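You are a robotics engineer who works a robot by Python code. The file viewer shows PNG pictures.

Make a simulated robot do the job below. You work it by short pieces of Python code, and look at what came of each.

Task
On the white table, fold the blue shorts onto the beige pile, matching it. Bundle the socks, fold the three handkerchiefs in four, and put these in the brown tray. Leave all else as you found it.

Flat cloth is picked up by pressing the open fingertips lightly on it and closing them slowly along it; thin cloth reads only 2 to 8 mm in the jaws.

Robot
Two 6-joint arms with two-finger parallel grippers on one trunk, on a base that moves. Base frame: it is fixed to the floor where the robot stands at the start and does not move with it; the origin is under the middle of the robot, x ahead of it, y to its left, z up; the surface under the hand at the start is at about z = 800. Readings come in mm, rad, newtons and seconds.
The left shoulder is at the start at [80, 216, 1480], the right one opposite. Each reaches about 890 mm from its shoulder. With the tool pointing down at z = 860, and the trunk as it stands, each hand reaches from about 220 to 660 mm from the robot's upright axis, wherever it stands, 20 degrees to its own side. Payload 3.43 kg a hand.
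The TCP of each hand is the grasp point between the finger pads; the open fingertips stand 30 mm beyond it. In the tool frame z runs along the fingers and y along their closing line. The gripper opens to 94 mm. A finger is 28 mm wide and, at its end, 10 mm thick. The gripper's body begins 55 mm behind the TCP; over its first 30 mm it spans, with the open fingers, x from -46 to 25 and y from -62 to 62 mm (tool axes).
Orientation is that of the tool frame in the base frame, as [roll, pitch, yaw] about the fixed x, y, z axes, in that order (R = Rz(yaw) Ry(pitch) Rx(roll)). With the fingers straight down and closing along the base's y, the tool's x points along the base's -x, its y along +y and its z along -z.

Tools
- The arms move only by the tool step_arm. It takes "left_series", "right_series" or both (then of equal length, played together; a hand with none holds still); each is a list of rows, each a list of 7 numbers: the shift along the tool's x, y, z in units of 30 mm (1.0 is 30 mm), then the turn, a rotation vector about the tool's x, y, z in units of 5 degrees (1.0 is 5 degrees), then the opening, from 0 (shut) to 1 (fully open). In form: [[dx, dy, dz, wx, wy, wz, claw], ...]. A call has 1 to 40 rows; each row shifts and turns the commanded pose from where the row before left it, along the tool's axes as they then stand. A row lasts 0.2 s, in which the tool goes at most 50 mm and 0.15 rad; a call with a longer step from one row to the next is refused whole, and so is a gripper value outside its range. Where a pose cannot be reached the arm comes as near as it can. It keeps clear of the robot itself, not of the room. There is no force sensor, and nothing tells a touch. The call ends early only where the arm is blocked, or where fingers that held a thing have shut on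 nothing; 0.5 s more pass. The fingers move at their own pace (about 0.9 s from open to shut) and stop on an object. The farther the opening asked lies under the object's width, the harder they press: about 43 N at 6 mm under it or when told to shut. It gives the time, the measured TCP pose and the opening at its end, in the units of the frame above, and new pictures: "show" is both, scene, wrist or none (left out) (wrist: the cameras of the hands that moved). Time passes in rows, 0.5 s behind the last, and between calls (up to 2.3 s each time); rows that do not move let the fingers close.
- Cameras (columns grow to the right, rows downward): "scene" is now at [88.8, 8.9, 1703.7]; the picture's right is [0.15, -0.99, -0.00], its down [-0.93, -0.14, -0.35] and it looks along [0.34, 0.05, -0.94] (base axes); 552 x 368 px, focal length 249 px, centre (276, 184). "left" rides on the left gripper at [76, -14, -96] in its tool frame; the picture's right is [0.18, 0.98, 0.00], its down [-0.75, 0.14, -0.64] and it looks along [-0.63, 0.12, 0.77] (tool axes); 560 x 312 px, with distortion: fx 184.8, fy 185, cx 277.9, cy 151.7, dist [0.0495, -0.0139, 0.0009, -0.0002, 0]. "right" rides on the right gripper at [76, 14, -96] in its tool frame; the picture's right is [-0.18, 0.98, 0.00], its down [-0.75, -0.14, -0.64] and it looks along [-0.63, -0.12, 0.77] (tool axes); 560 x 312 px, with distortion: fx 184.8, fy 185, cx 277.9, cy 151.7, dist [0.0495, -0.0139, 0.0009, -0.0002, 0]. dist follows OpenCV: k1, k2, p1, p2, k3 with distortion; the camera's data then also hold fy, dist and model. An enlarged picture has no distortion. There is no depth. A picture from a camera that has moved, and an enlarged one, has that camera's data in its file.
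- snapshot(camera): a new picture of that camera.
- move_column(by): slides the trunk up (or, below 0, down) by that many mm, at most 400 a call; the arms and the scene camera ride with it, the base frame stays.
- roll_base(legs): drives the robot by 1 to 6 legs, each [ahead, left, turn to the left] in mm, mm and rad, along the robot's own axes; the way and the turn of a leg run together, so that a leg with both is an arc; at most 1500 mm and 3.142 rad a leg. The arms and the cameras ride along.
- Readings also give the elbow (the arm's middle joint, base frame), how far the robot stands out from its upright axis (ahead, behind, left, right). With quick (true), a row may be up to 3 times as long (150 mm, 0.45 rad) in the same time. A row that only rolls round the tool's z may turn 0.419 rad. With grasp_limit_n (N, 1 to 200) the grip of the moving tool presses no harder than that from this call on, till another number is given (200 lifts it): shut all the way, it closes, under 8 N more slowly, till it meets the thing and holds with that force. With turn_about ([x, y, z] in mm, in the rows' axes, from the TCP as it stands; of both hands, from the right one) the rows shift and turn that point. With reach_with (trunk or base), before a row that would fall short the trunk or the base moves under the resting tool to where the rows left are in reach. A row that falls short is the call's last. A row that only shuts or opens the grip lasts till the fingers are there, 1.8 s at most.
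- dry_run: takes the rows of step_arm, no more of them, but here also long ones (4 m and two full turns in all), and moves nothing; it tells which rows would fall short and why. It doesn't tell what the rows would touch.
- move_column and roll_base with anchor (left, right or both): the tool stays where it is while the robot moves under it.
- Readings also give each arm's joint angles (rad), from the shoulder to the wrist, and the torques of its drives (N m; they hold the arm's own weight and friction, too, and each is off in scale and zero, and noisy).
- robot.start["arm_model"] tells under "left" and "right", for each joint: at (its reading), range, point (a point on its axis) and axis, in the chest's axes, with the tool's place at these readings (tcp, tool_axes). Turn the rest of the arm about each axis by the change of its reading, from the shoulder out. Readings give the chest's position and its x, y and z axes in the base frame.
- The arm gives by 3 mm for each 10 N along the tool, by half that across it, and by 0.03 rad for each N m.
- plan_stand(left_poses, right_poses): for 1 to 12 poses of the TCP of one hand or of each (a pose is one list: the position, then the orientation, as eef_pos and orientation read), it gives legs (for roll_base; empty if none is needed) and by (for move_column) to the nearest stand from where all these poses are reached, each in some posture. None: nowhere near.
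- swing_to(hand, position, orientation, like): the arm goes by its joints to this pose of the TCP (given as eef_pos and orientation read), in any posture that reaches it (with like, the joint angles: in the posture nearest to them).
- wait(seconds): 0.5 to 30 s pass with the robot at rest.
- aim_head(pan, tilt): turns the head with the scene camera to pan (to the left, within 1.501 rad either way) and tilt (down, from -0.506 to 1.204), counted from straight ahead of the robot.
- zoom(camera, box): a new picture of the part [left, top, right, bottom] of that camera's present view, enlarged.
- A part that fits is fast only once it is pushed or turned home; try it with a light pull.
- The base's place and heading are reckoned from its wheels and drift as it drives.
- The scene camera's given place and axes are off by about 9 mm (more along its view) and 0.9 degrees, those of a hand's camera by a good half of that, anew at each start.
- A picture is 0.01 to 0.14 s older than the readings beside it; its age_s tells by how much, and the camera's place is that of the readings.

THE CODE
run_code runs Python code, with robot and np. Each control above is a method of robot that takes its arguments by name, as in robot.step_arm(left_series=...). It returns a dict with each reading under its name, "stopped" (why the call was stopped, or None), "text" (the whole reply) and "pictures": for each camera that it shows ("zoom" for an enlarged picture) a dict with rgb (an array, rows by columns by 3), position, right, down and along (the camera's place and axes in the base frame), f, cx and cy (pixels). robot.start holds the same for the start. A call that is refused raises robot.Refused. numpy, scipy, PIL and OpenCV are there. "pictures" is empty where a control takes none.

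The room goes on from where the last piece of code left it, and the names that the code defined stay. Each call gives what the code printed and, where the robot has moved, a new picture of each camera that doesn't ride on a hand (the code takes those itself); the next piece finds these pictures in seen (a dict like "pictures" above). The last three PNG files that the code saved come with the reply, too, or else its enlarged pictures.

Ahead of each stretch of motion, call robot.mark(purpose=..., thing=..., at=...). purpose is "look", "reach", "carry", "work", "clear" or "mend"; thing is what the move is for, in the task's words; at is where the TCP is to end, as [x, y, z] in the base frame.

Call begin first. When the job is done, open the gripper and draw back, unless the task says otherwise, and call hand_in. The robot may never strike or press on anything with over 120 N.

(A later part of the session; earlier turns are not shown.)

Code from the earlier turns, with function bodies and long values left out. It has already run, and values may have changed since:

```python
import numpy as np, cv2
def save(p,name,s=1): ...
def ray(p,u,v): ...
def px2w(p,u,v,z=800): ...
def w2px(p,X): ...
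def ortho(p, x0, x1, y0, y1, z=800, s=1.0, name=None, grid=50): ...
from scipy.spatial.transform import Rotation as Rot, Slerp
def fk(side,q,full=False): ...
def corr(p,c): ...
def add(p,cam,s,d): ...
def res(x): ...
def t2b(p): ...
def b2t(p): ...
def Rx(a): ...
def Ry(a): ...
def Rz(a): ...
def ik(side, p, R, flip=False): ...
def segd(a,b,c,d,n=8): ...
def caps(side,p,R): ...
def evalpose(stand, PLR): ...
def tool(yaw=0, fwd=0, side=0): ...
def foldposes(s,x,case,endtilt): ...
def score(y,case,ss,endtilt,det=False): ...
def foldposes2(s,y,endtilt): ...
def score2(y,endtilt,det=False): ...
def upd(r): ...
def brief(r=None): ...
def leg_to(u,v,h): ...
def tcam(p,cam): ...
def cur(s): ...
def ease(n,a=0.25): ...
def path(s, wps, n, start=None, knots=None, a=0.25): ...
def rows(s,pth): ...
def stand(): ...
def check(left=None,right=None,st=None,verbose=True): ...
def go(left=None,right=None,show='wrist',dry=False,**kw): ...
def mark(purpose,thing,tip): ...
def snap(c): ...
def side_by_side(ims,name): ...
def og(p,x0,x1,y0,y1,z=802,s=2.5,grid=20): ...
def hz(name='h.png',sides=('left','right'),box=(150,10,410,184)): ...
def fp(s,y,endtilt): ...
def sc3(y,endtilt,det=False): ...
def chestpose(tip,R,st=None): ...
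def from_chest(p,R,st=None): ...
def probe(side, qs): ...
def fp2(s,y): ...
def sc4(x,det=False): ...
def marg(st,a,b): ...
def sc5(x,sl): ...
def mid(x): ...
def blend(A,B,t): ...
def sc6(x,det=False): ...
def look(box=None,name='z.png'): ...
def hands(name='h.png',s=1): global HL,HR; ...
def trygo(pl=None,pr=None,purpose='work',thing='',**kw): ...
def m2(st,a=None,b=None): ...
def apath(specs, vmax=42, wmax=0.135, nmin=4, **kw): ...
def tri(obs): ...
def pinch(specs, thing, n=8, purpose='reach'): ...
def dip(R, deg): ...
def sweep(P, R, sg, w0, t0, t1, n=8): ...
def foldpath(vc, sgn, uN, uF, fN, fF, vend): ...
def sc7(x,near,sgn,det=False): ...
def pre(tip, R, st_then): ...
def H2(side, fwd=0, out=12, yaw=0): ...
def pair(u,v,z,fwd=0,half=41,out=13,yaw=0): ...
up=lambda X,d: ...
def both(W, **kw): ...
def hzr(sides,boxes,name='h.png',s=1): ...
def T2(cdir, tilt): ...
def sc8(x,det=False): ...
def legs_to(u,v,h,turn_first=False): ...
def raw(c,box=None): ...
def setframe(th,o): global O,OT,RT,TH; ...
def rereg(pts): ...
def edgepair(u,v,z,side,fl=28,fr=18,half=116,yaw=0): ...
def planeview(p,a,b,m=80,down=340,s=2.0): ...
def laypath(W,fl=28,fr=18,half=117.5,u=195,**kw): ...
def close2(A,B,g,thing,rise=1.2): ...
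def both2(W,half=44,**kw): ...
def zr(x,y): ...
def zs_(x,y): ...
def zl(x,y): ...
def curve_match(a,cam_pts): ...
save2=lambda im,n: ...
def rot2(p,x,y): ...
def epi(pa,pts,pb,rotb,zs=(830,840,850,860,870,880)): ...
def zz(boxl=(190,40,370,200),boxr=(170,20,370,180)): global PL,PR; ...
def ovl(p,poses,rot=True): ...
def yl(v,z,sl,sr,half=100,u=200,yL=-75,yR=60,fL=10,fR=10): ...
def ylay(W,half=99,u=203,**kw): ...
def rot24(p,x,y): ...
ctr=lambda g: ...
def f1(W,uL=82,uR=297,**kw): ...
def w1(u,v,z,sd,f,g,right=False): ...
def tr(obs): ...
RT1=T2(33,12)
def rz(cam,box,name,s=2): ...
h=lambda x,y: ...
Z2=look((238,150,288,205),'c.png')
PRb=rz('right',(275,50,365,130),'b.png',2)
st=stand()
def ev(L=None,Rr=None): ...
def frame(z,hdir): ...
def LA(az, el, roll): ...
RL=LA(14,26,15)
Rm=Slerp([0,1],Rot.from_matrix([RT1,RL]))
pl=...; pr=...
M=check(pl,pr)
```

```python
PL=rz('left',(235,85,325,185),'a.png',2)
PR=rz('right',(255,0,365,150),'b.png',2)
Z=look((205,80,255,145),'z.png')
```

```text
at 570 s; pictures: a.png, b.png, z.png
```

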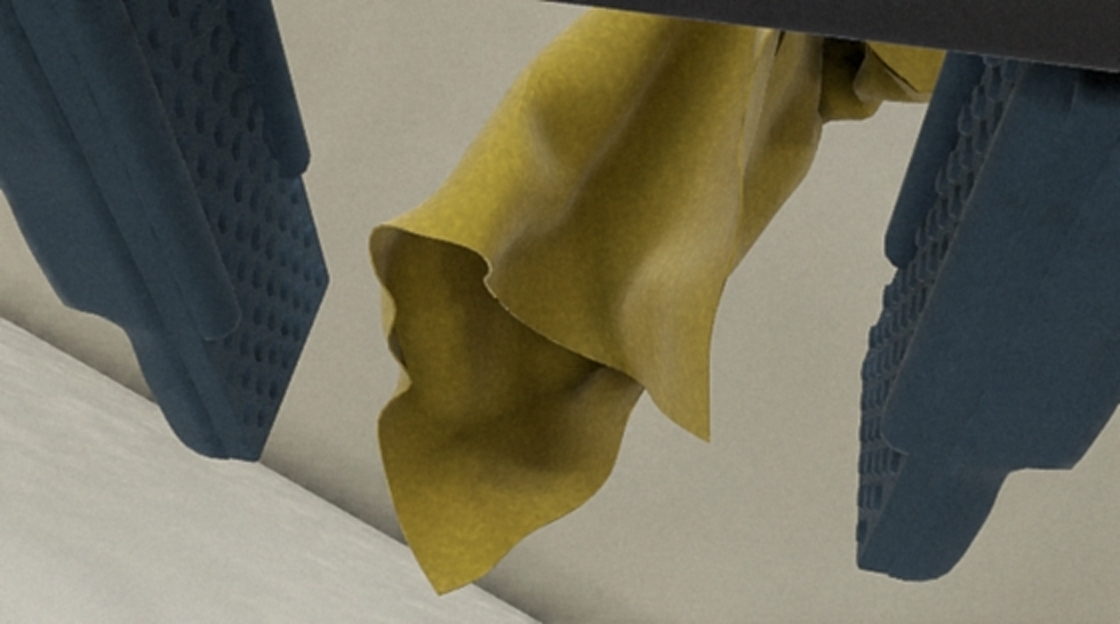

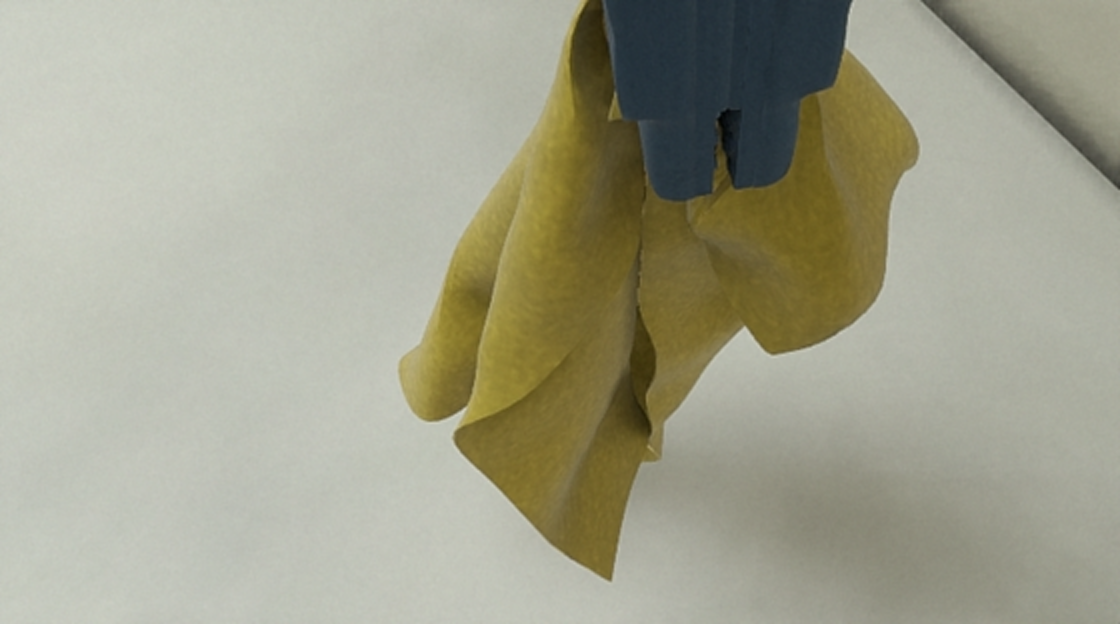

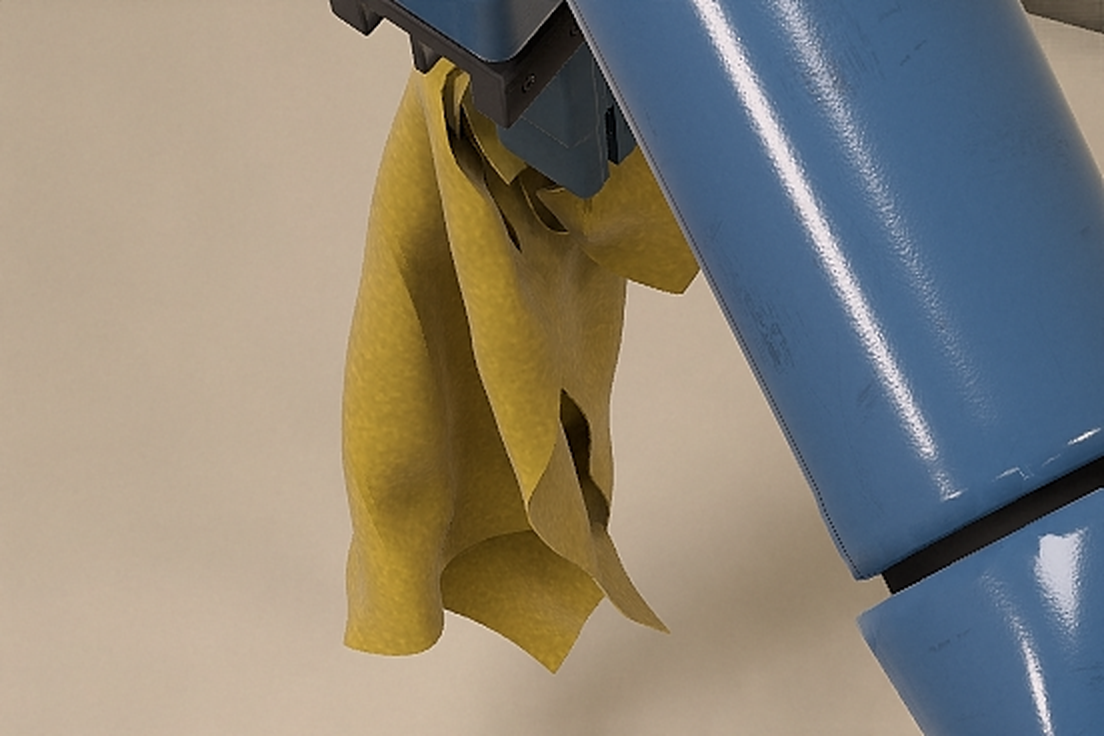

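```python
TIP=tri([(PL,*rot2(PL,710,441)),(PR,*rot2(PR,611,580)),(Z,*h(669,632))]); print(tr([(PL,*rot2(PL,710,441)),(PR,*rot2(PR,611,580)),(Z,*h(669,632))]))
def poly(pts,n=40):
    pts=np.array(pts,float); d=np.r_[0,np.cumsum(np.linalg.norm(np.diff(pts,axis=0),axis=1))]; t=np.linspace(0,d[-1],n)
    return np.c_[np.interp(t,d,pts[:,0]),np.interp(t,d,pts[:,1])]
def match(pa,fa,ptsa,pb,fb,ptsb):
    out=[]
    for a in ptsa:
        best=min(((tr([(pa,*fa(*a)),(pb,*fb(*b))]),b) for b in poly(ptsb,80)),key=lambda z:z[0][1][0]); out.append(best[0][0]); print(a,best[0],best[1].round())
    return np.array(out)
fR=lambda x,y:rot2(PR,x,y); fL=lambda x,y:rot2(PL,x,y)
print('hem R-L'); HM=match(PR,fR,[(555,548),(500,487),(455,437)],PL,fL,[(710,441),(712,330),(725,285),(740,230),(742,130),(760,30)])
print('hem R-S'); match(PR,fR,[(555,548),(500,487),(455,437)],Z,h,[(669,632),(620,610),(600,583),(560,555),(528,510)])
print('side L-R'); SD=match(PL,fL,[(680,422),(645,388),(600,365),(520,320)],PR,fR,[(611,580),(625,505),(645,450),(650,425),(635,385)])
print('Y1',tr([(PL,*rot2(PL,440,594)),(Z,*h(555,673))]))
print(PL['position'],PR['position'])
```

```text
([332.0, -511.0, 927.0], [2.9, 0.5, 2.8])
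hem R-L
(555, 548) ([316.0, -508.0, 960.0], [0.0, 0.0]) [724. 290.]
(500, 487) ([304.0, -503.0, 994.0], [0.2, 0.2]) [742. 139.]
(455, 437) ([296.0, -500.0, 1018.0], [0.2, 0.2]) [759.  35.]
hem R-S
(555, 548) ([317.0, -505.0, 950.0], [0.1, 0.1]) [629. 614.]
(500, 487) ([305.0, -499.0, 985.0], [0.1, 0.1]) [572. 564.]
(455, 437) ([296.0, -497.0, 1013.0], [0.1, 0.1]) [535. 520.]
side L-R
(680, 422) ([337.0, -503.0, 928.0], [0.1, 0.1]) [618. 545.]
(645, 388) ([352.0, -483.0, 933.0], [0.0, 0.0]) [643. 456.]
(600, 365) ([357.0, -465.0, 935.0], [0.0, 0.0]) [640. 397.]
(520, 320) ([352.0, -450.0, 934.0], [11.1, 11.1]) [635. 385.]
Y1 ([346.0, -452.0, 860.0], [2.5, 2.5])
[  58.49971682 -616.1533795   915.19051737] [ 295.54368422 -594.73118224 1207.21057926]
at 570 s; pictures: none, as the robot has not moved
```

```python
print('Plip',tr([(PL,*rot2(PL,487,268)),(Z,*h(443,625))]),tr([(PL,*rot2(PL,372,232)),(Z,*h(345,648))]))
hh=np.array([-0.42,0.15,0.89]); hh/=np.linalg.norm(hh); ss=np.array([0.58,0.79,0.18]); ss-=hh*(ss@hh); ss/=np.linalg.norm(ss)
T0=np.array([332,-510,927.]); G=T0+19*hh+28*ss
az,el=np.radians(40),np.radians(6)
zL=np.array([np.cos(el)*np.cos(az),np.cos(el)*np.sin(az),-np.sin(el)])
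RG=frame(zL,hh); print(RG.round(2),G.round(), np.cross(hh,ss).round(2))
print(ev((G,RG),None))
Gp=G-50*zL
pl,pr=apath({'left':[(Gp-45*zL+[-12,6,-4],Slerp([0,1],Rot.from_matrix([RL,RG]))(0.6).as_matrix(),62),(Gp,RG,56)]},vmax=18,wmax=0.06,nmin=8)
print(len(pl)); M=check(pl,None)
for X in pl[::2]: print(ev(X,None)[1]['left'][0])
print(robot.dry_run(left_series=rows('left',pl)[0])['text'][:300])
```

```text
Plip ([299.0, -453.0, 943.0], [2.1, 2.1]) ([283.0, -427.0, 939.0], [2.5, 2.5])
[[ 0.19 -0.62  0.76]
 [-0.37  0.67  0.64]
 [-0.91 -0.41 -0.1 ]] [ 341. -485.  948.] [-0.68  0.6  -0.42]
(128, {'left': ([-0.56, 0.27, 0.0, 1.12, -1.63, -0.65, 2.15], 68, np.float64(0.41), 206)})
14
clear 116 | L reach 98 joint 0.33 elbow 181 | R reach 110 joint 0.10 elbow 321 [ 9 13 13  6  0  0  0]
[-0.39, -0.25, 0.0, 1.86, -0.08, -0.49, 0.38]
[-0.45, -0.22, 0.0, 1.84, -0.3, -0.48, 0.63]
[-0.52, -0.17, 0.0, 1.79, -0.63, -0.49, 0.99]
[-0.57, -0.1, 0.0, 1.71, -0.93, -0.53, 1.32]
[-0.62, -0.02, 0.0, 1.59, -1.2, -0.59, 1.62]
[-0.64, 0.07, 0.0, 1.44, -1.41, -0.67, 1.88]
[-0.64, 0.13, 0.0, 1.33, -1.53, -0.72, 2.03]
every row is in reach
at 570 s; pictures: scene
```

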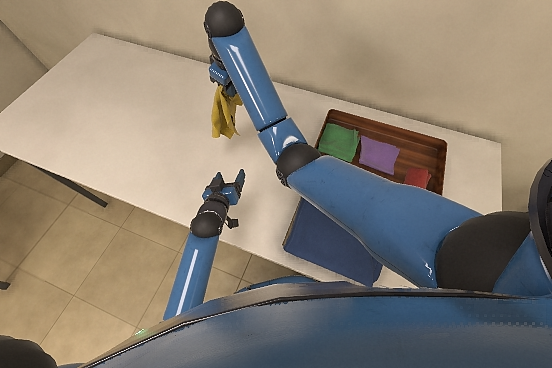

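```python
ok=trygo(pl,None,'mend','yellow handkerchief')
PL=rz('left',(200,60,360,200),'a.png',2)
PR=rz('right',(255,0,385,150),'b.png',2)
Z=look((195,100,255,160),'z.png')
```

```text
clear 116 | L reach 98 joint 0.33 elbow 181 | R reach 110 joint 0.10 elbow 321 [ 9 13 13  6  0  0  0]
t 572.8 stopped None base [152.3, -891.8, 0.796] chest [149.7, -892.3, 1405.0]
left tip [ 304.2 -517.3  953.7] zax [ 0.76  0.64 -0.1 ] w 57.0 q [-0.639, 0.148, 0.0, 1.306, -1.55, -0.721, 2.053] tq [0.31, 10.99, 0.86, 7.23, -0.83, -0.08, 0.02] ('cmd err', array([ 1.5, -0.2,  0.3]))
right tip [ 346.  -500.7 1105.5] zax [ 0.18  0.2  -0.96] w 2.4 q [-0.337, 0.805, 0.0, 1.375, -0.028, -1.908, -0.447] tq [-0.32, 20.61, -0.23, 6.25, -0.03, 0.34, -0.13] ('cmd err', array([ 0.9, -0.7,  0.5]))
at 573 s; pictures: scene, a.png, b.png, z.png
```

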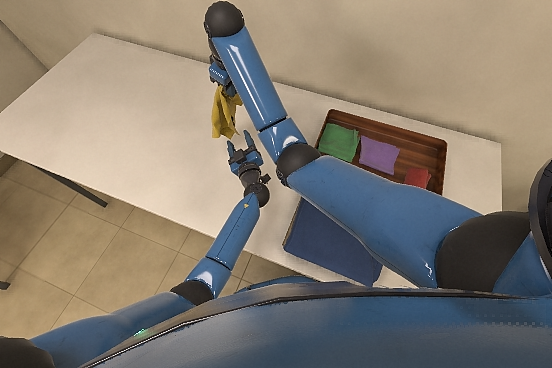

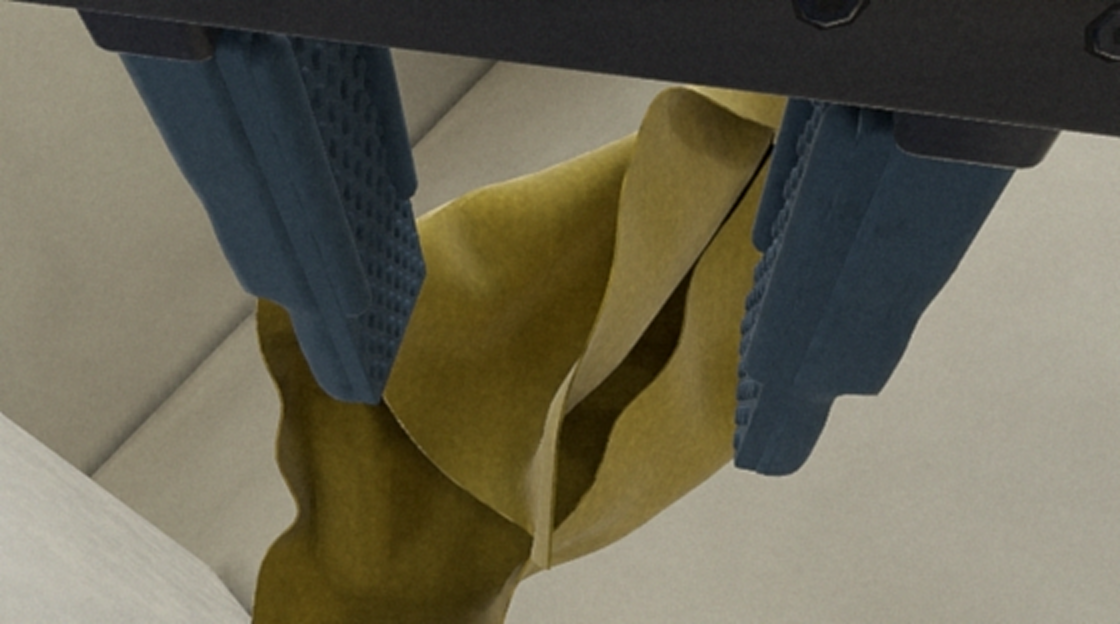

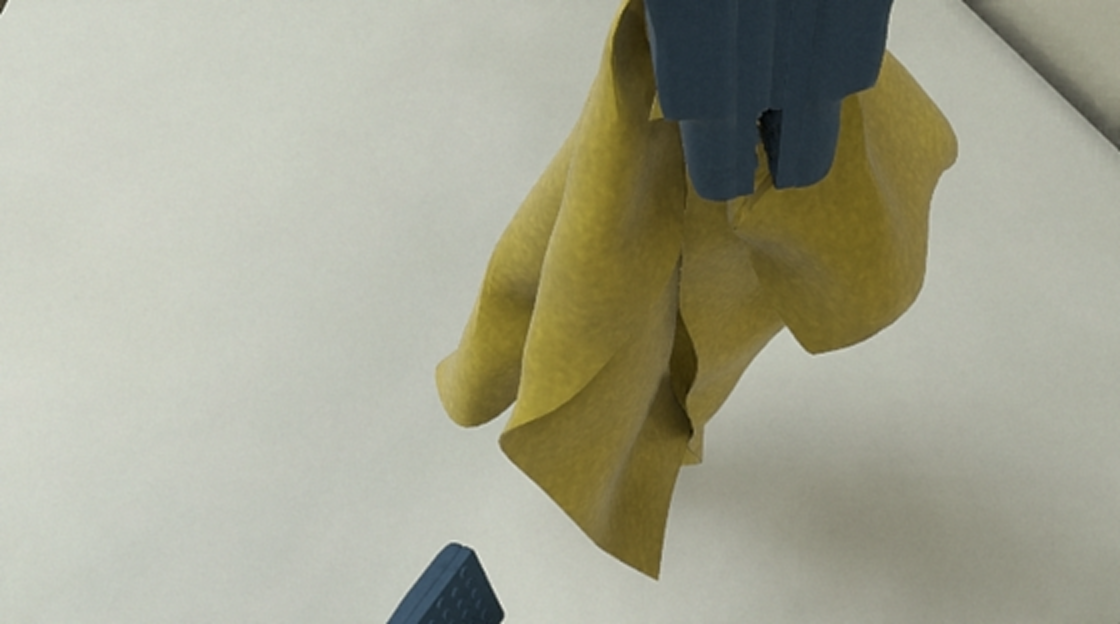

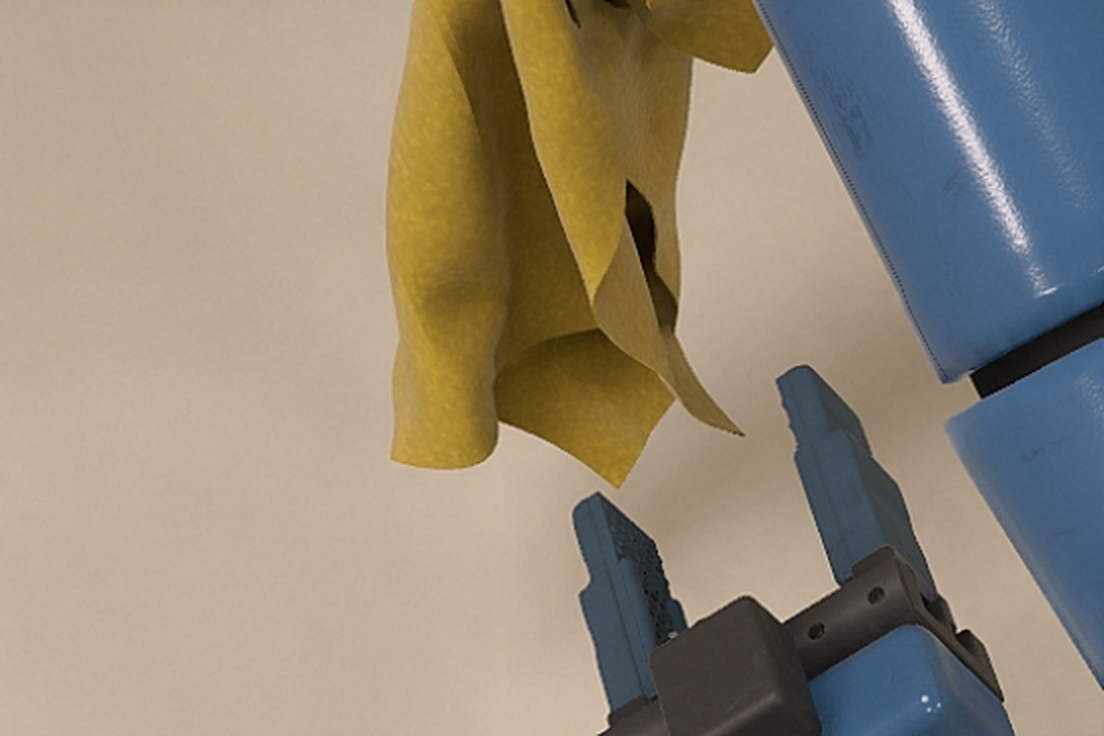

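```python
obs=[(PL,*rot2(PL,549,568)),(PR,*rot2(PR,658,579)),(Z,*h(744,435))]
print(tr(obs),tr(obs[:2]))
T1=tri(obs[:2]); tip,Rc=cur('left'); print('tip in tool',(Rc.T@(T1-tip)).round(1), 'G in tool',(Rc.T@(T1+19*hh+28*ss-tip)).round(1))
G1=T1+19*hh+29*ss
if np.linalg.norm(G1-G)<12:
    pl=[(tip+(G1-tip)*t,RG,56-10*t) for t in ease(6,0.3)]+[(G1,RG,g) for g in (34,22,10,0,0,0)]
    ok=trygo(pl,None,'mend','yellow handkerchief')
    PL=rz('left',(200,60,360,200),'a.png',2)
    PR=rz('right',(255,0,385,150),'b.png',2)
    Z=look((195,100,255,160),'z.png')
```

```text
([335.0, -511.0, 927.0], [2.8, 0.3, 2.8]) ([335.0, -512.0, 927.0], [1.4, 1.4])
tip in tool [28.1 -6.4 31. ] G in tool [ 1.2 -3.6 51.3]
clear 122 | L reach 66 joint 0.34 elbow 193 | R reach 110 joint 0.10 elbow 321 [0 5 0 0 0 0 0]
t 576.2 stopped None base [152.3, -891.7, 0.796] chest [149.6, -892.3, 1405.0]
left tip [ 346.7 -486.2  948.7] zax [ 0.76  0.64 -0.1 ] w 6.1 q [-0.565, 0.288, 0.0, 1.098, -1.648, -0.649, 2.162] tq [0.32, 13.21, 1.12, 7.32, -0.76, -0.33, 0.14] ('cmd err', array([1.8, 0.2, 0.1]))
right tip [ 346.  -500.6 1105.5] zax [ 0.18  0.2  -0.96] w 2.4 q [-0.337, 0.805, 0.0, 1.375, -0.028, -1.906, -0.447] tq [-0.1, 20.41, -0.21, 6.25, -0.02, 0.33, -0.14] ('cmd err', array([ 0.8, -0.5,  0.5]))
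at 579 s; pictures: scene, a.png, b.png, z.png
```

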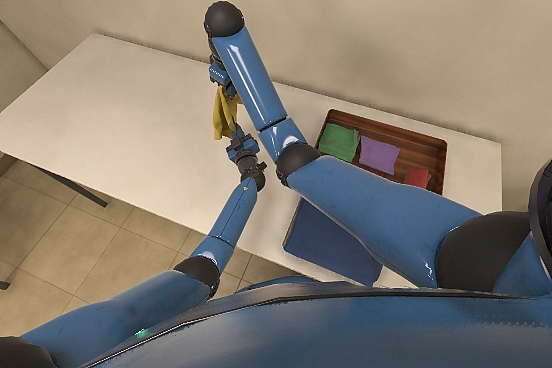

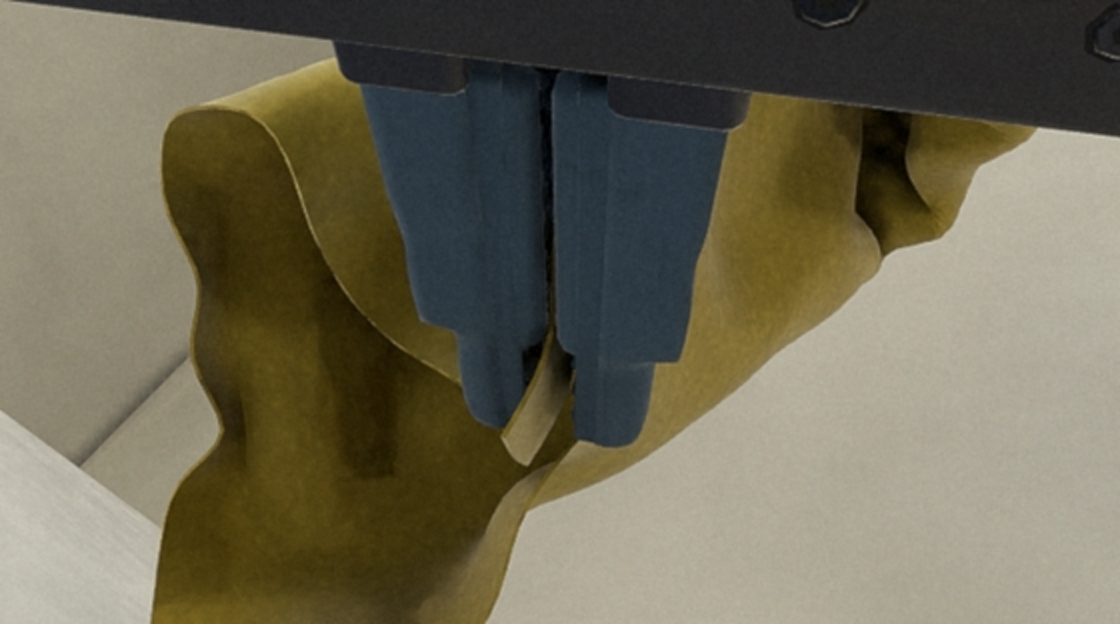

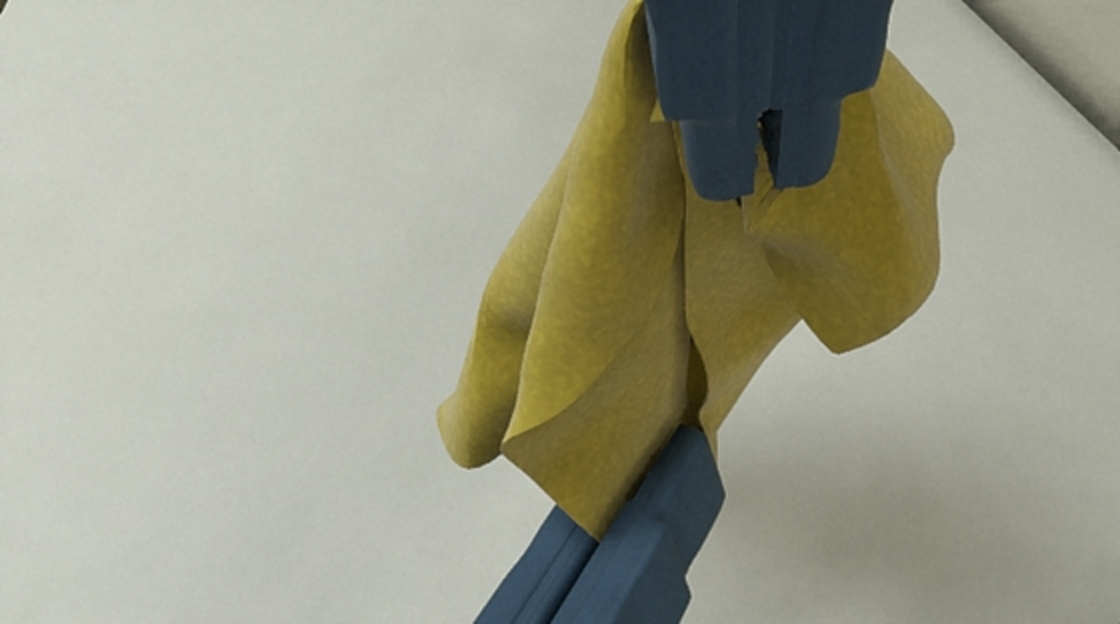

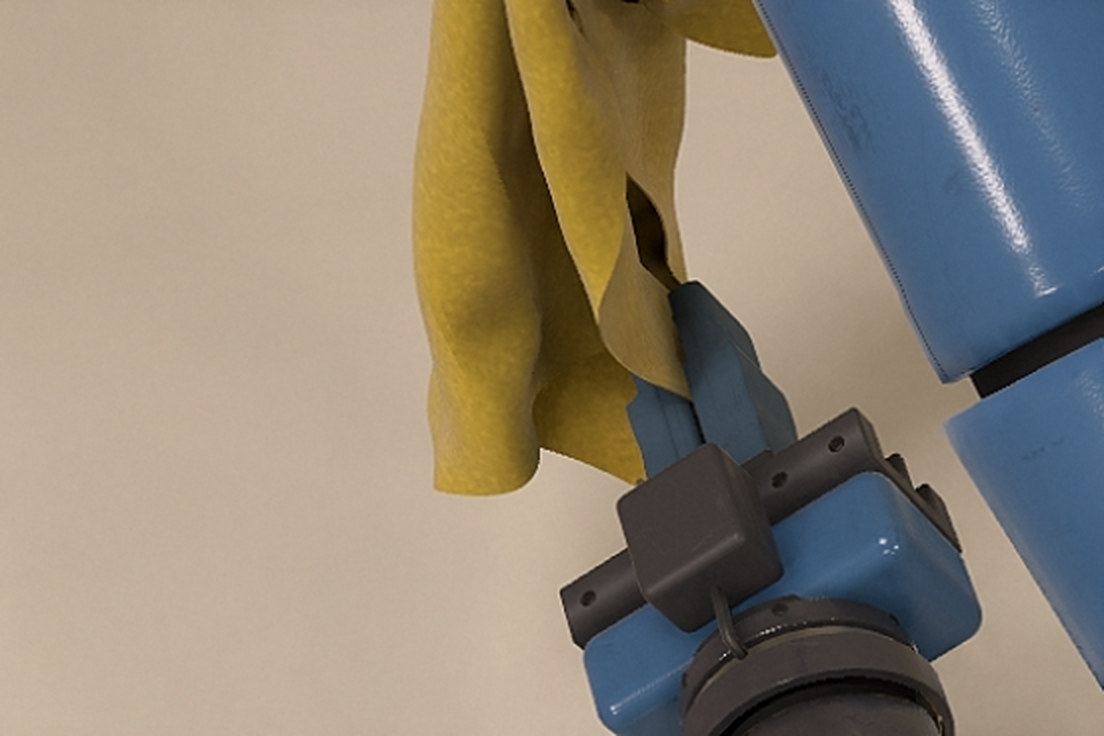

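```python
RLf=tool(0,28,22); Sm=Slerp([0,1],Rot.from_matrix([RG,RLf]))
pl,pr=apath({'left':[(np.array([262,-500,968.]),Sm(0.2).as_matrix(),0),(np.array([160,-465,1025.]),Sm(0.62).as_matrix(),0),(np.array([80,-410,1088.]),RLf,0)],
             'right':[(np.array([343,-485,1104.]),tool(105,12,14),0),(np.array([330,-450,1098.]),tool(148,15,19),0),(np.array([314,-410,1088.]),tool(180,18,22),0)]},vmax=22,wmax=0.1,nmin=14,knots=[0,.27,.65,1])
print(len(pr),[round(np.linalg.norm(a[0]-b[0])) for a,b in zip(pl,pr)]); M=check(pl,pr)
if M[:,0].min()>10 and M[:,[2,5]].min()>0.0:
    ok=trygo(pl,pr,'mend','yellow handkerchief')
    hands('h.png',1.5)
    Z=look((90,70,270,210),'z.png')
```

```text
25 [157, 156, 155, 154, 154, 155, 157, 159, 162, 165, 167, 170, 174, 178, 183, 189, 195, 202, 209, 216, 222, 227, 230, 233, 234]
clear 106 | L reach 69 joint 0.12 elbow 181 | R reach 91 joint 0.10 elbow 314 [ 9  0 24 16 24  0 14]
clear 106 | L reach 69 joint 0.12 elbow 181 | R reach 91 joint 0.10 elbow 314 [ 9  0 24 16 24  0 14]
t 587.2 stopped None base [152.3, -891.8, 0.796] chest [149.5, -892.3, 1405.0]
left tip [  81.8 -410.6 1088. ] zax [ 0.47  0.33 -0.82] w 6.1 q [-0.019, 0.115, 0.0, 2.382, -0.017, -1.89, -0.695] tq [0.69, 9.23, 1.03, 4.68, 0.05, 0.59, 0.07] ('cmd err', array([ 1.9, -0.5,  0. ]))
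right tip [ 314.4 -410.7 1088.2] zax [ 0.31  0.36 -0.88] w 2.2 q [-0.476, 0.792, 0.0, 1.274, -0.105, -1.583, -2.025] tq [0.33, 21.31, -0.26, 6.62, -0.11, 0.7, -0.24] ('cmd err', array([ 0.4, -0.8,  0.1]))
at 589 s; pictures: scene, h.png, z.png
```

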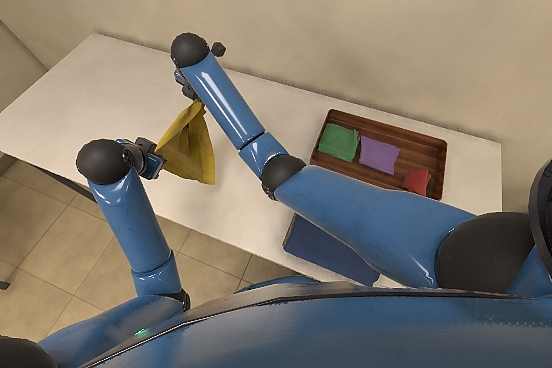

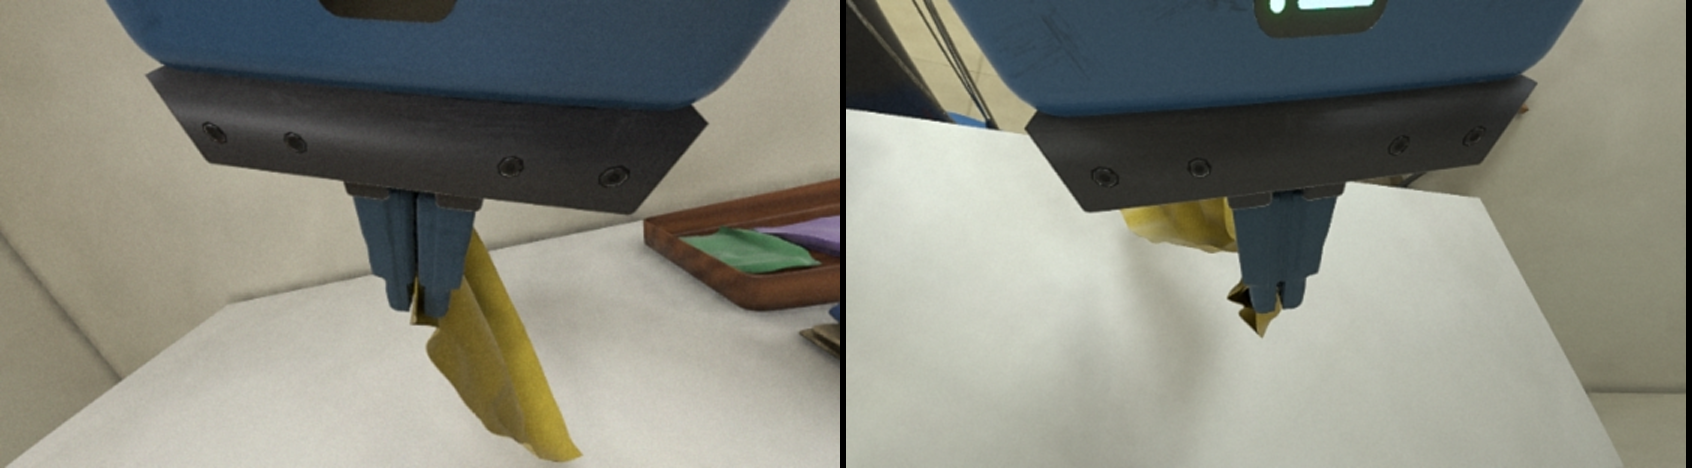

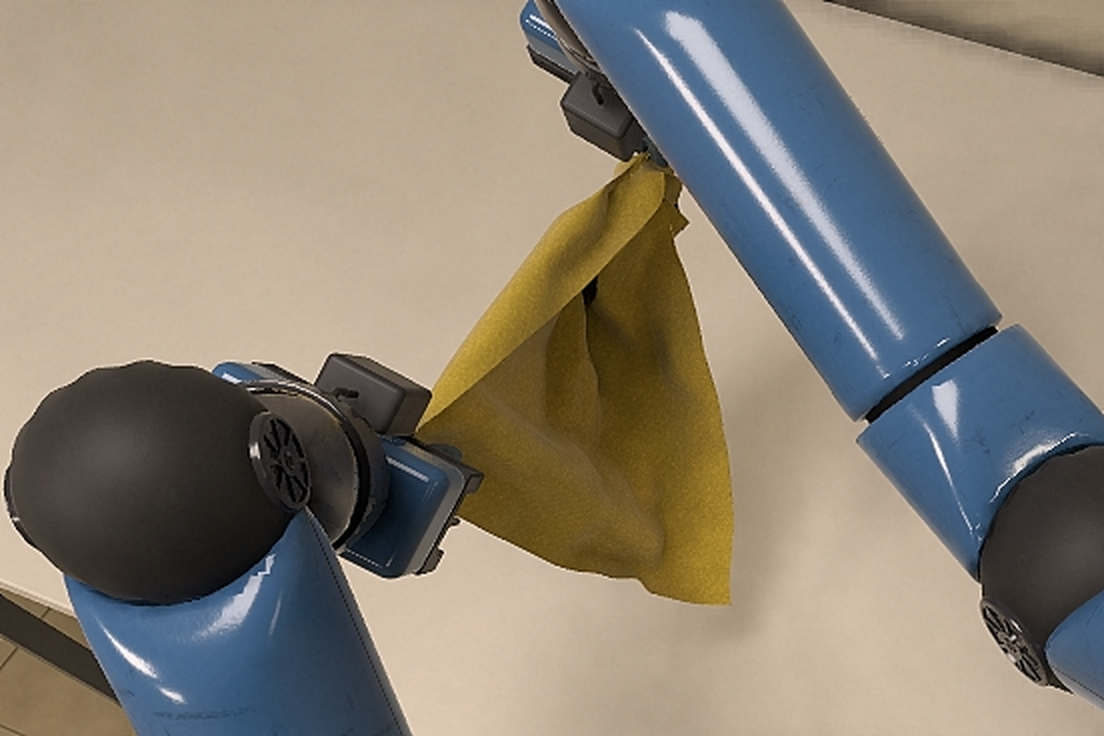

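```python
Z=look((178,88,222,122),'z.png')
PR=rz('right',(240,70,340,170),'b.png',2)
Z2=look((150,90,230,195),'c.png')
```

```text
at 594 s; pictures: z.png, b.png, c.png
```

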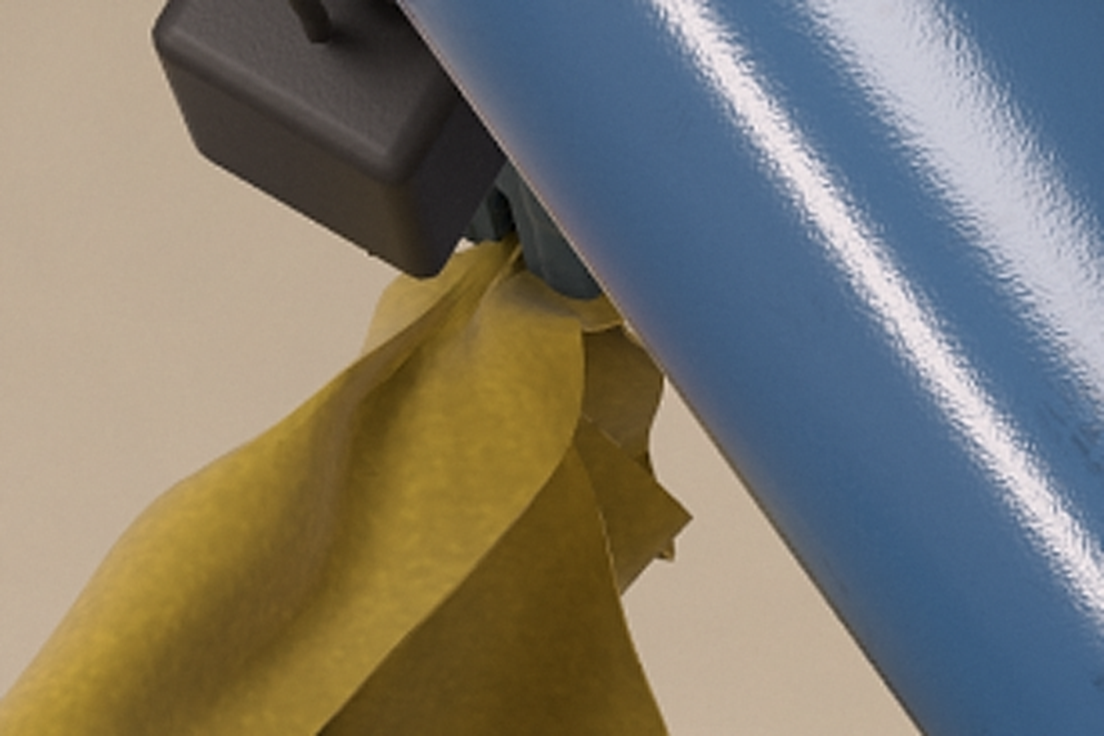

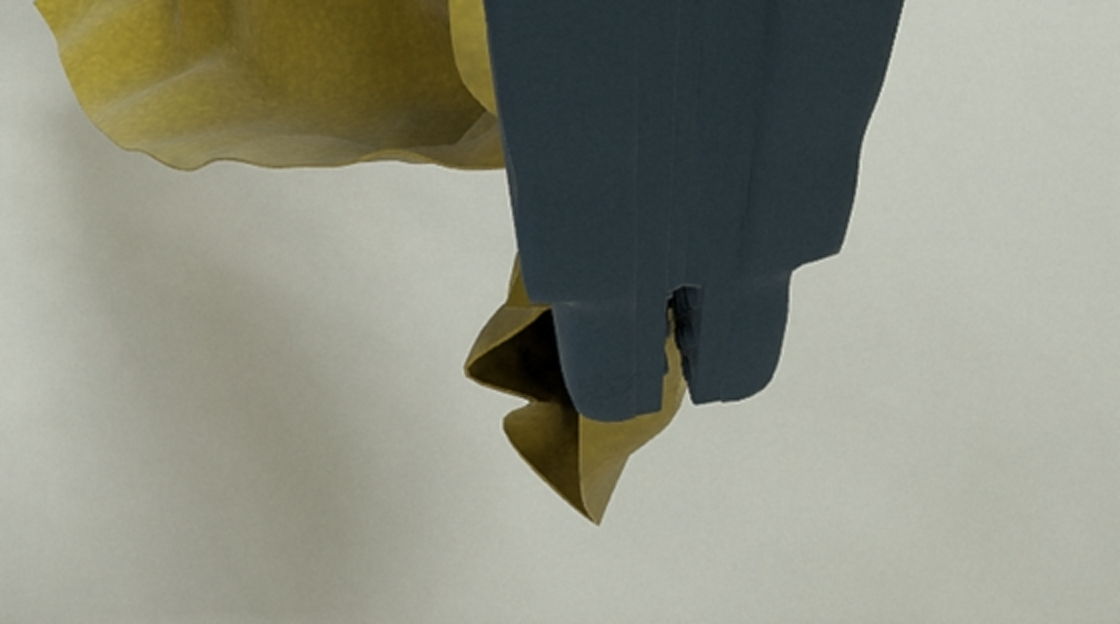

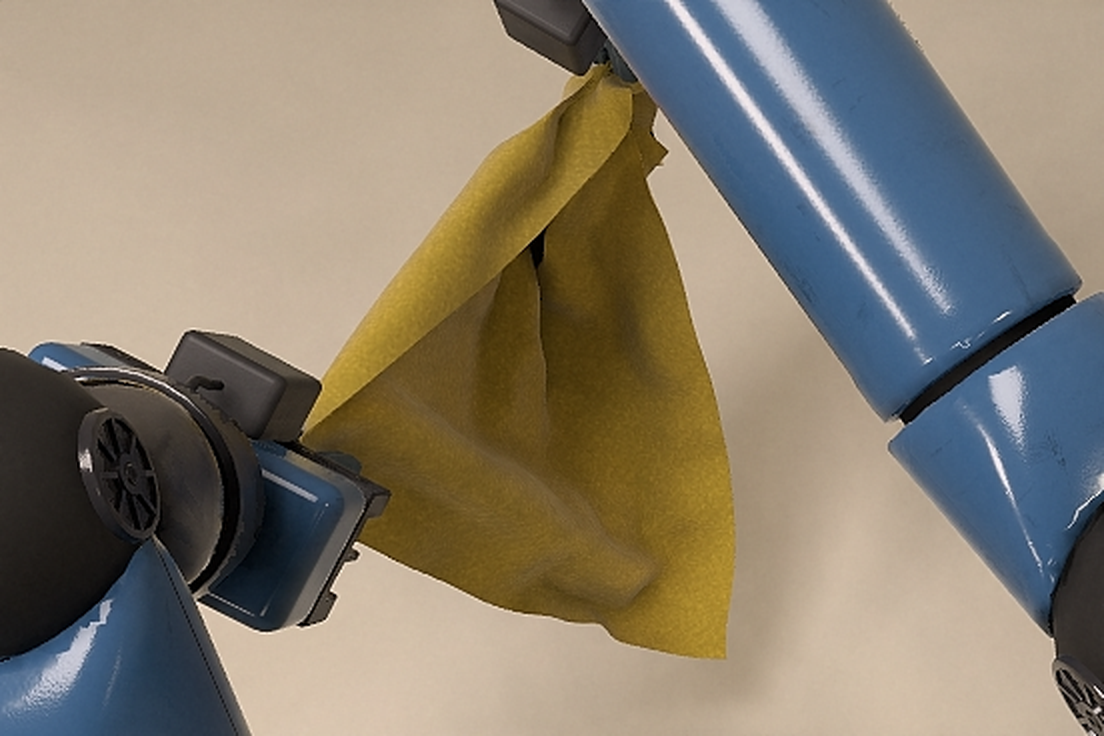

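```python
def RA(az,el,hd):
    z=Rz(np.radians(az))@np.array([np.cos(np.radians(el)),0,-np.sin(np.radians(el))]); return frame(z,hd)
Lend=(np.array([250,-395,1150.]),tool(-95,20,13),0); Rend=(np.array([238,-503,950.]),RA(72,26,[0.04,0.46,0.89]),0)
Sl=Slerp([0,1],Rot.from_matrix([cur('left')[1],Lend[1]])); Sr=Slerp([0,1],Rot.from_matrix([cur('right')[1],Rend[1]]))
Lw=[];Rw=[]
for t in (0.25,0.5,0.75):
    l=np.array([80,-410,1088.])*(1-t)+Lend[0]*t+[0,40*t*(1-t),0]; a=np.radians(-96*t); e=np.radians(61.5*t**1.15); d=232*np.array([np.cos(a)*np.cos(e),np.sin(a)*np.cos(e),-np.sin(e)])
    Lw.append((l,Sl(t).as_matrix(),0)); Rw.append((l+d,Sr(t).as_matrix(),0))
pl,pr=apath({'left':Lw+[Lend],'right':Rw+[Rend]},vmax=22,wmax=0.11,nmin=14,knots=[0,.25,.5,.75,1])
print(len(pr),[round(np.linalg.norm(a[0]-b[0])) for a,b in zip(pl,pr)]); M=check(pl,pr)
for a,b in list(zip(pl,pr))[::3]+[(pl[-1],pr[-1])]:
    o=ev(a,b); print(o[0],o[1]['left'][0],o[1]['right'][0],b[0].round())
```

```text
23 [234, 233, 233, 232, 232, 232, 232, 232, 233, 233, 233, 231, 228, 228, 229, 232, 234, 233, 231, 230, 229, 228, 228]
clear 133 | L reach 190 joint -0.02 elbow 190 | R reach 94 joint 0.41 elbow 183 [ 0 22 18  0  0  3 18]
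133 [-0.01, 0.12, 0.0, 2.38, -0.01, -1.89, -0.71] [-0.47, 0.79, 0.0, 1.28, -0.1, -1.58, -2.01] [ 315. -414. 1087.]
150 [-0.02, 0.17, 0.0, 2.34, 0.0, -1.91, -0.84] [-0.4, 0.7, 0.0, 1.41, -0.0, -1.6, -1.92] [ 324. -444. 1076.]
164 [-0.03, 0.27, 0.0, 2.25, 0.02, -1.95, -1.08] [-0.29, 0.54, 0.0, 1.59, 0.16, -1.57, -1.74] [ 329. -492. 1053.]
178 [-0.05, 0.37, 0.0, 2.15, 0.02, -1.98, -1.32] [-0.21, 0.35, 0.0, 1.75, 0.31, -1.49, -1.53] [ 314. -535. 1025.]
183 [-0.08, 0.46, 0.0, 2.04, 0.02, -2.0, -1.56] [-0.2, 0.19, 0.0, 1.82, 0.41, -1.31, -1.3] [ 288. -547.  997.]
195 [-0.11, 0.55, 0.0, 1.93, -0.0, -2.02, -1.8] [-0.23, 0.05, 0.0, 1.84, 0.47, -1.07, -1.05] [ 259. -549.  973.]
187 [-0.15, 0.64, 0.0, 1.82, -0.03, -2.02, -2.03] [-0.31, 0.01, 0.0, 1.77, 0.47, -0.82, -0.78] [ 244. -528.  957.]
174 [-0.17, 0.68, 0.0, 1.75, -0.05, -2.02, -2.16] [-0.37, 0.02, 0.0, 1.7, 0.42, -0.67, -0.58] [ 238. -506.  951.]
173 [-0.17, 0.69, 0.0, 1.75, -0.05, -2.02, -2.17] [-0.38, 0.03, 0.0, 1.69, 0.41, -0.66, -0.56] [ 238. -503.  950.]
at 594 s; pictures: none, as the robot has not moved
```

```python
Lend=(np.array([252,-393,1148.]),tool(-95,26,15),0)
Sl=Slerp([0,1],Rot.from_matrix([cur('left')[1],Lend[1]]))
Lw=[];Rw=[]
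for t in (0.25,0.5,0.75):
    l=np.array([80,-410,1088.])*(1-t)+Lend[0]*t+[0,40*t*(1-t),0]; a=np.radians(-96*t); e=np.radians(61.5*t**1.15); d=231*np.array([np.cos(a)*np.cos(e),np.sin(a)*np.cos(e),-np.sin(e)])
    Lw.append((l,Sl(t).as_matrix(),0)); Rw.append((l+d,Sr(t).as_matrix(),0))
pl,pr=apath({'left':Lw+[Lend],'right':Rw+[Rend]},vmax=22,wmax=0.11,nmin=14,knots=[0,.25,.5,.75,1])
M=check(pl,pr)
if M[:,[2,5]].min()>0.01:
    ok=trygo(pl,pr,'mend','yellow handkerchief')
    hands('h.png',1.5)
    PR=rz('right',(200,60,380,210),'b.png',2)
    Z=look((140,80,270,200),'z.png')
```

```text
clear 133 | L reach 208 joint 0.08 elbow 189 | R reach 94 joint 0.41 elbow 183 [ 0 22 15  0  0  3 18]
clear 133 | L reach 208 joint 0.08 elbow 189 | R reach 94 joint 0.41 elbow 183 [ 0 22 15  0  0  3 18]
t 602.1 stopped None base [152.3, -891.8, 0.796] chest [149.6, -892.4, 1405.1]
left tip [ 253.7 -393.9 1148.3] zax [ 0.44  0.24 -0.87] w 6.1 q [-0.159, 0.621, 0.0, 1.824, -0.023, -1.923, -2.182] tq [0.4, 17.03, 1.19, 5.35, -0.15, 0.81, 0.01] ('cmd err', array([ 1.7, -1. ,  0.3]))
right tip [ 239.2 -503.6  950.6] zax [ 0.28  0.85 -0.44] w 2.2 q [-0.374, 0.026, 0.0, 1.691, 0.414, -0.66, -0.562] tq [-0.03, 10.08, -0.3, 7.08, 0.28, 0.87, -0.17] ('cmd err', array([ 1.2, -0.5,  0.6]))
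at 605 s; pictures: scene, h.png, b.png, z.png
```

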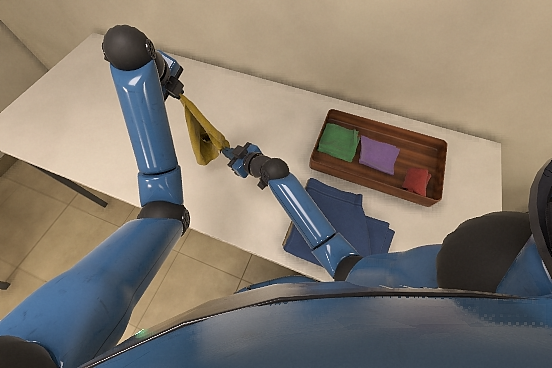

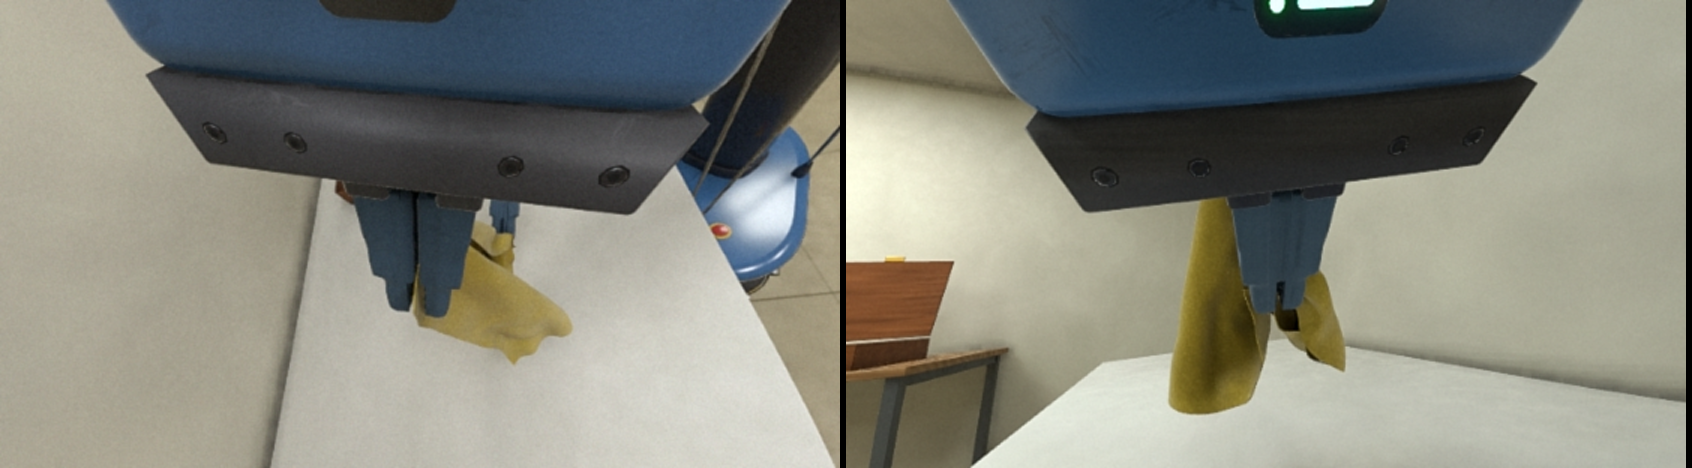

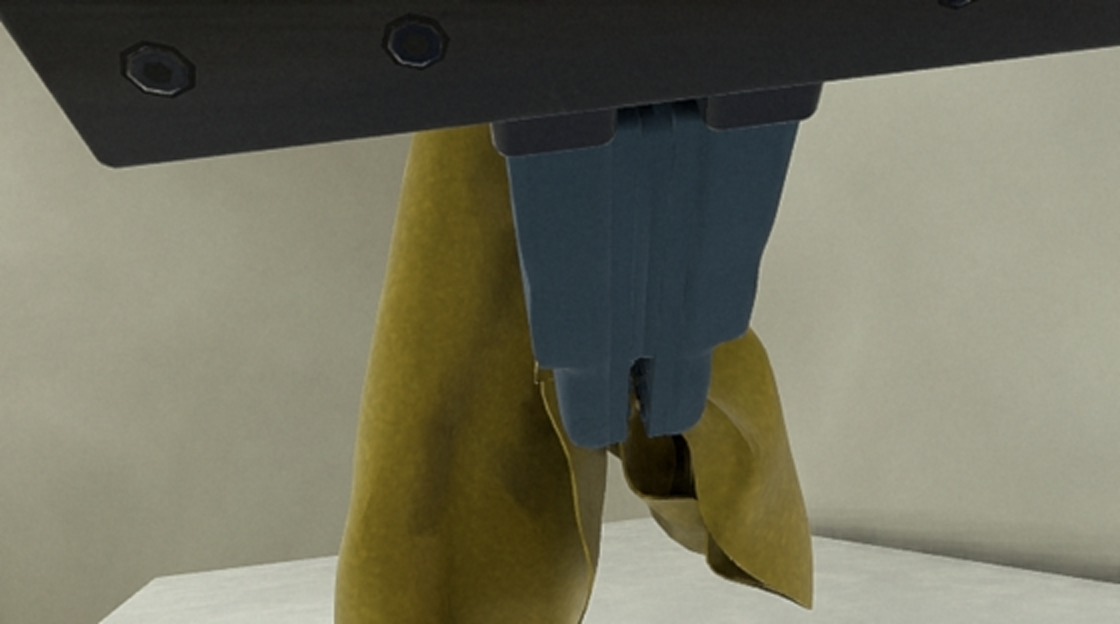

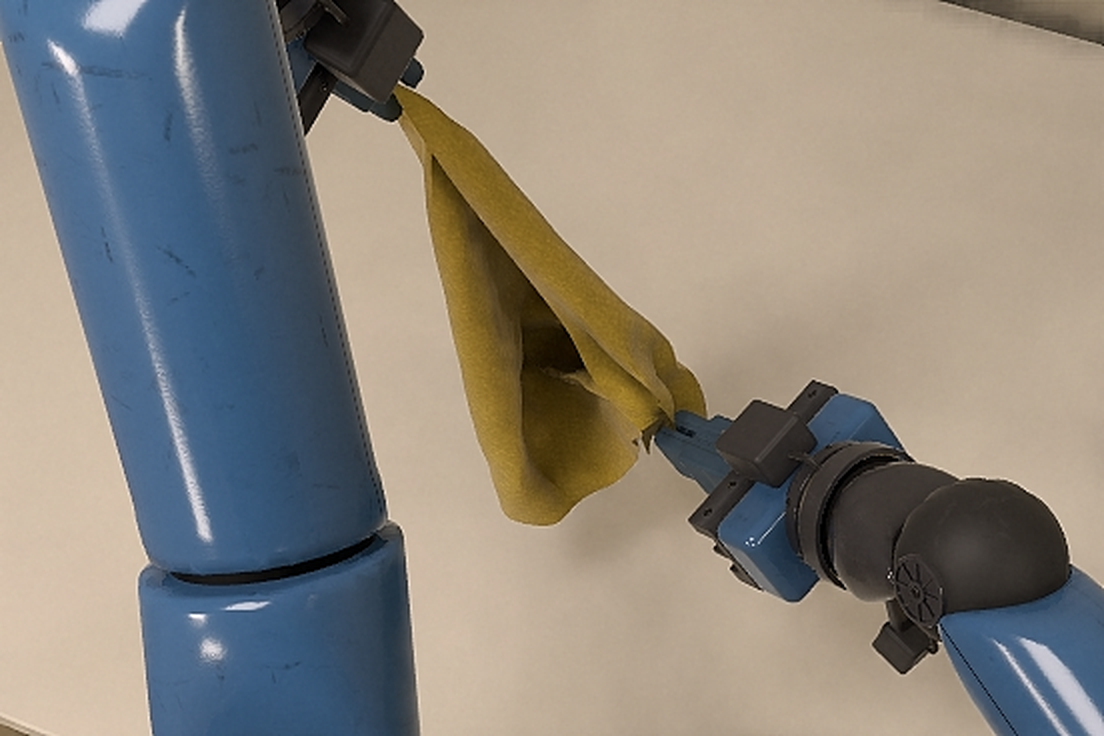

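```python
Z=look((200,132,246,168),'z.png')
PL=rz('left',(185,115,275,175),'a.png',2)
PR=rz('right',(215,45,335,135),'b.png',2)
```

```text
at 610 s; pictures: z.png, a.png, b.png
```

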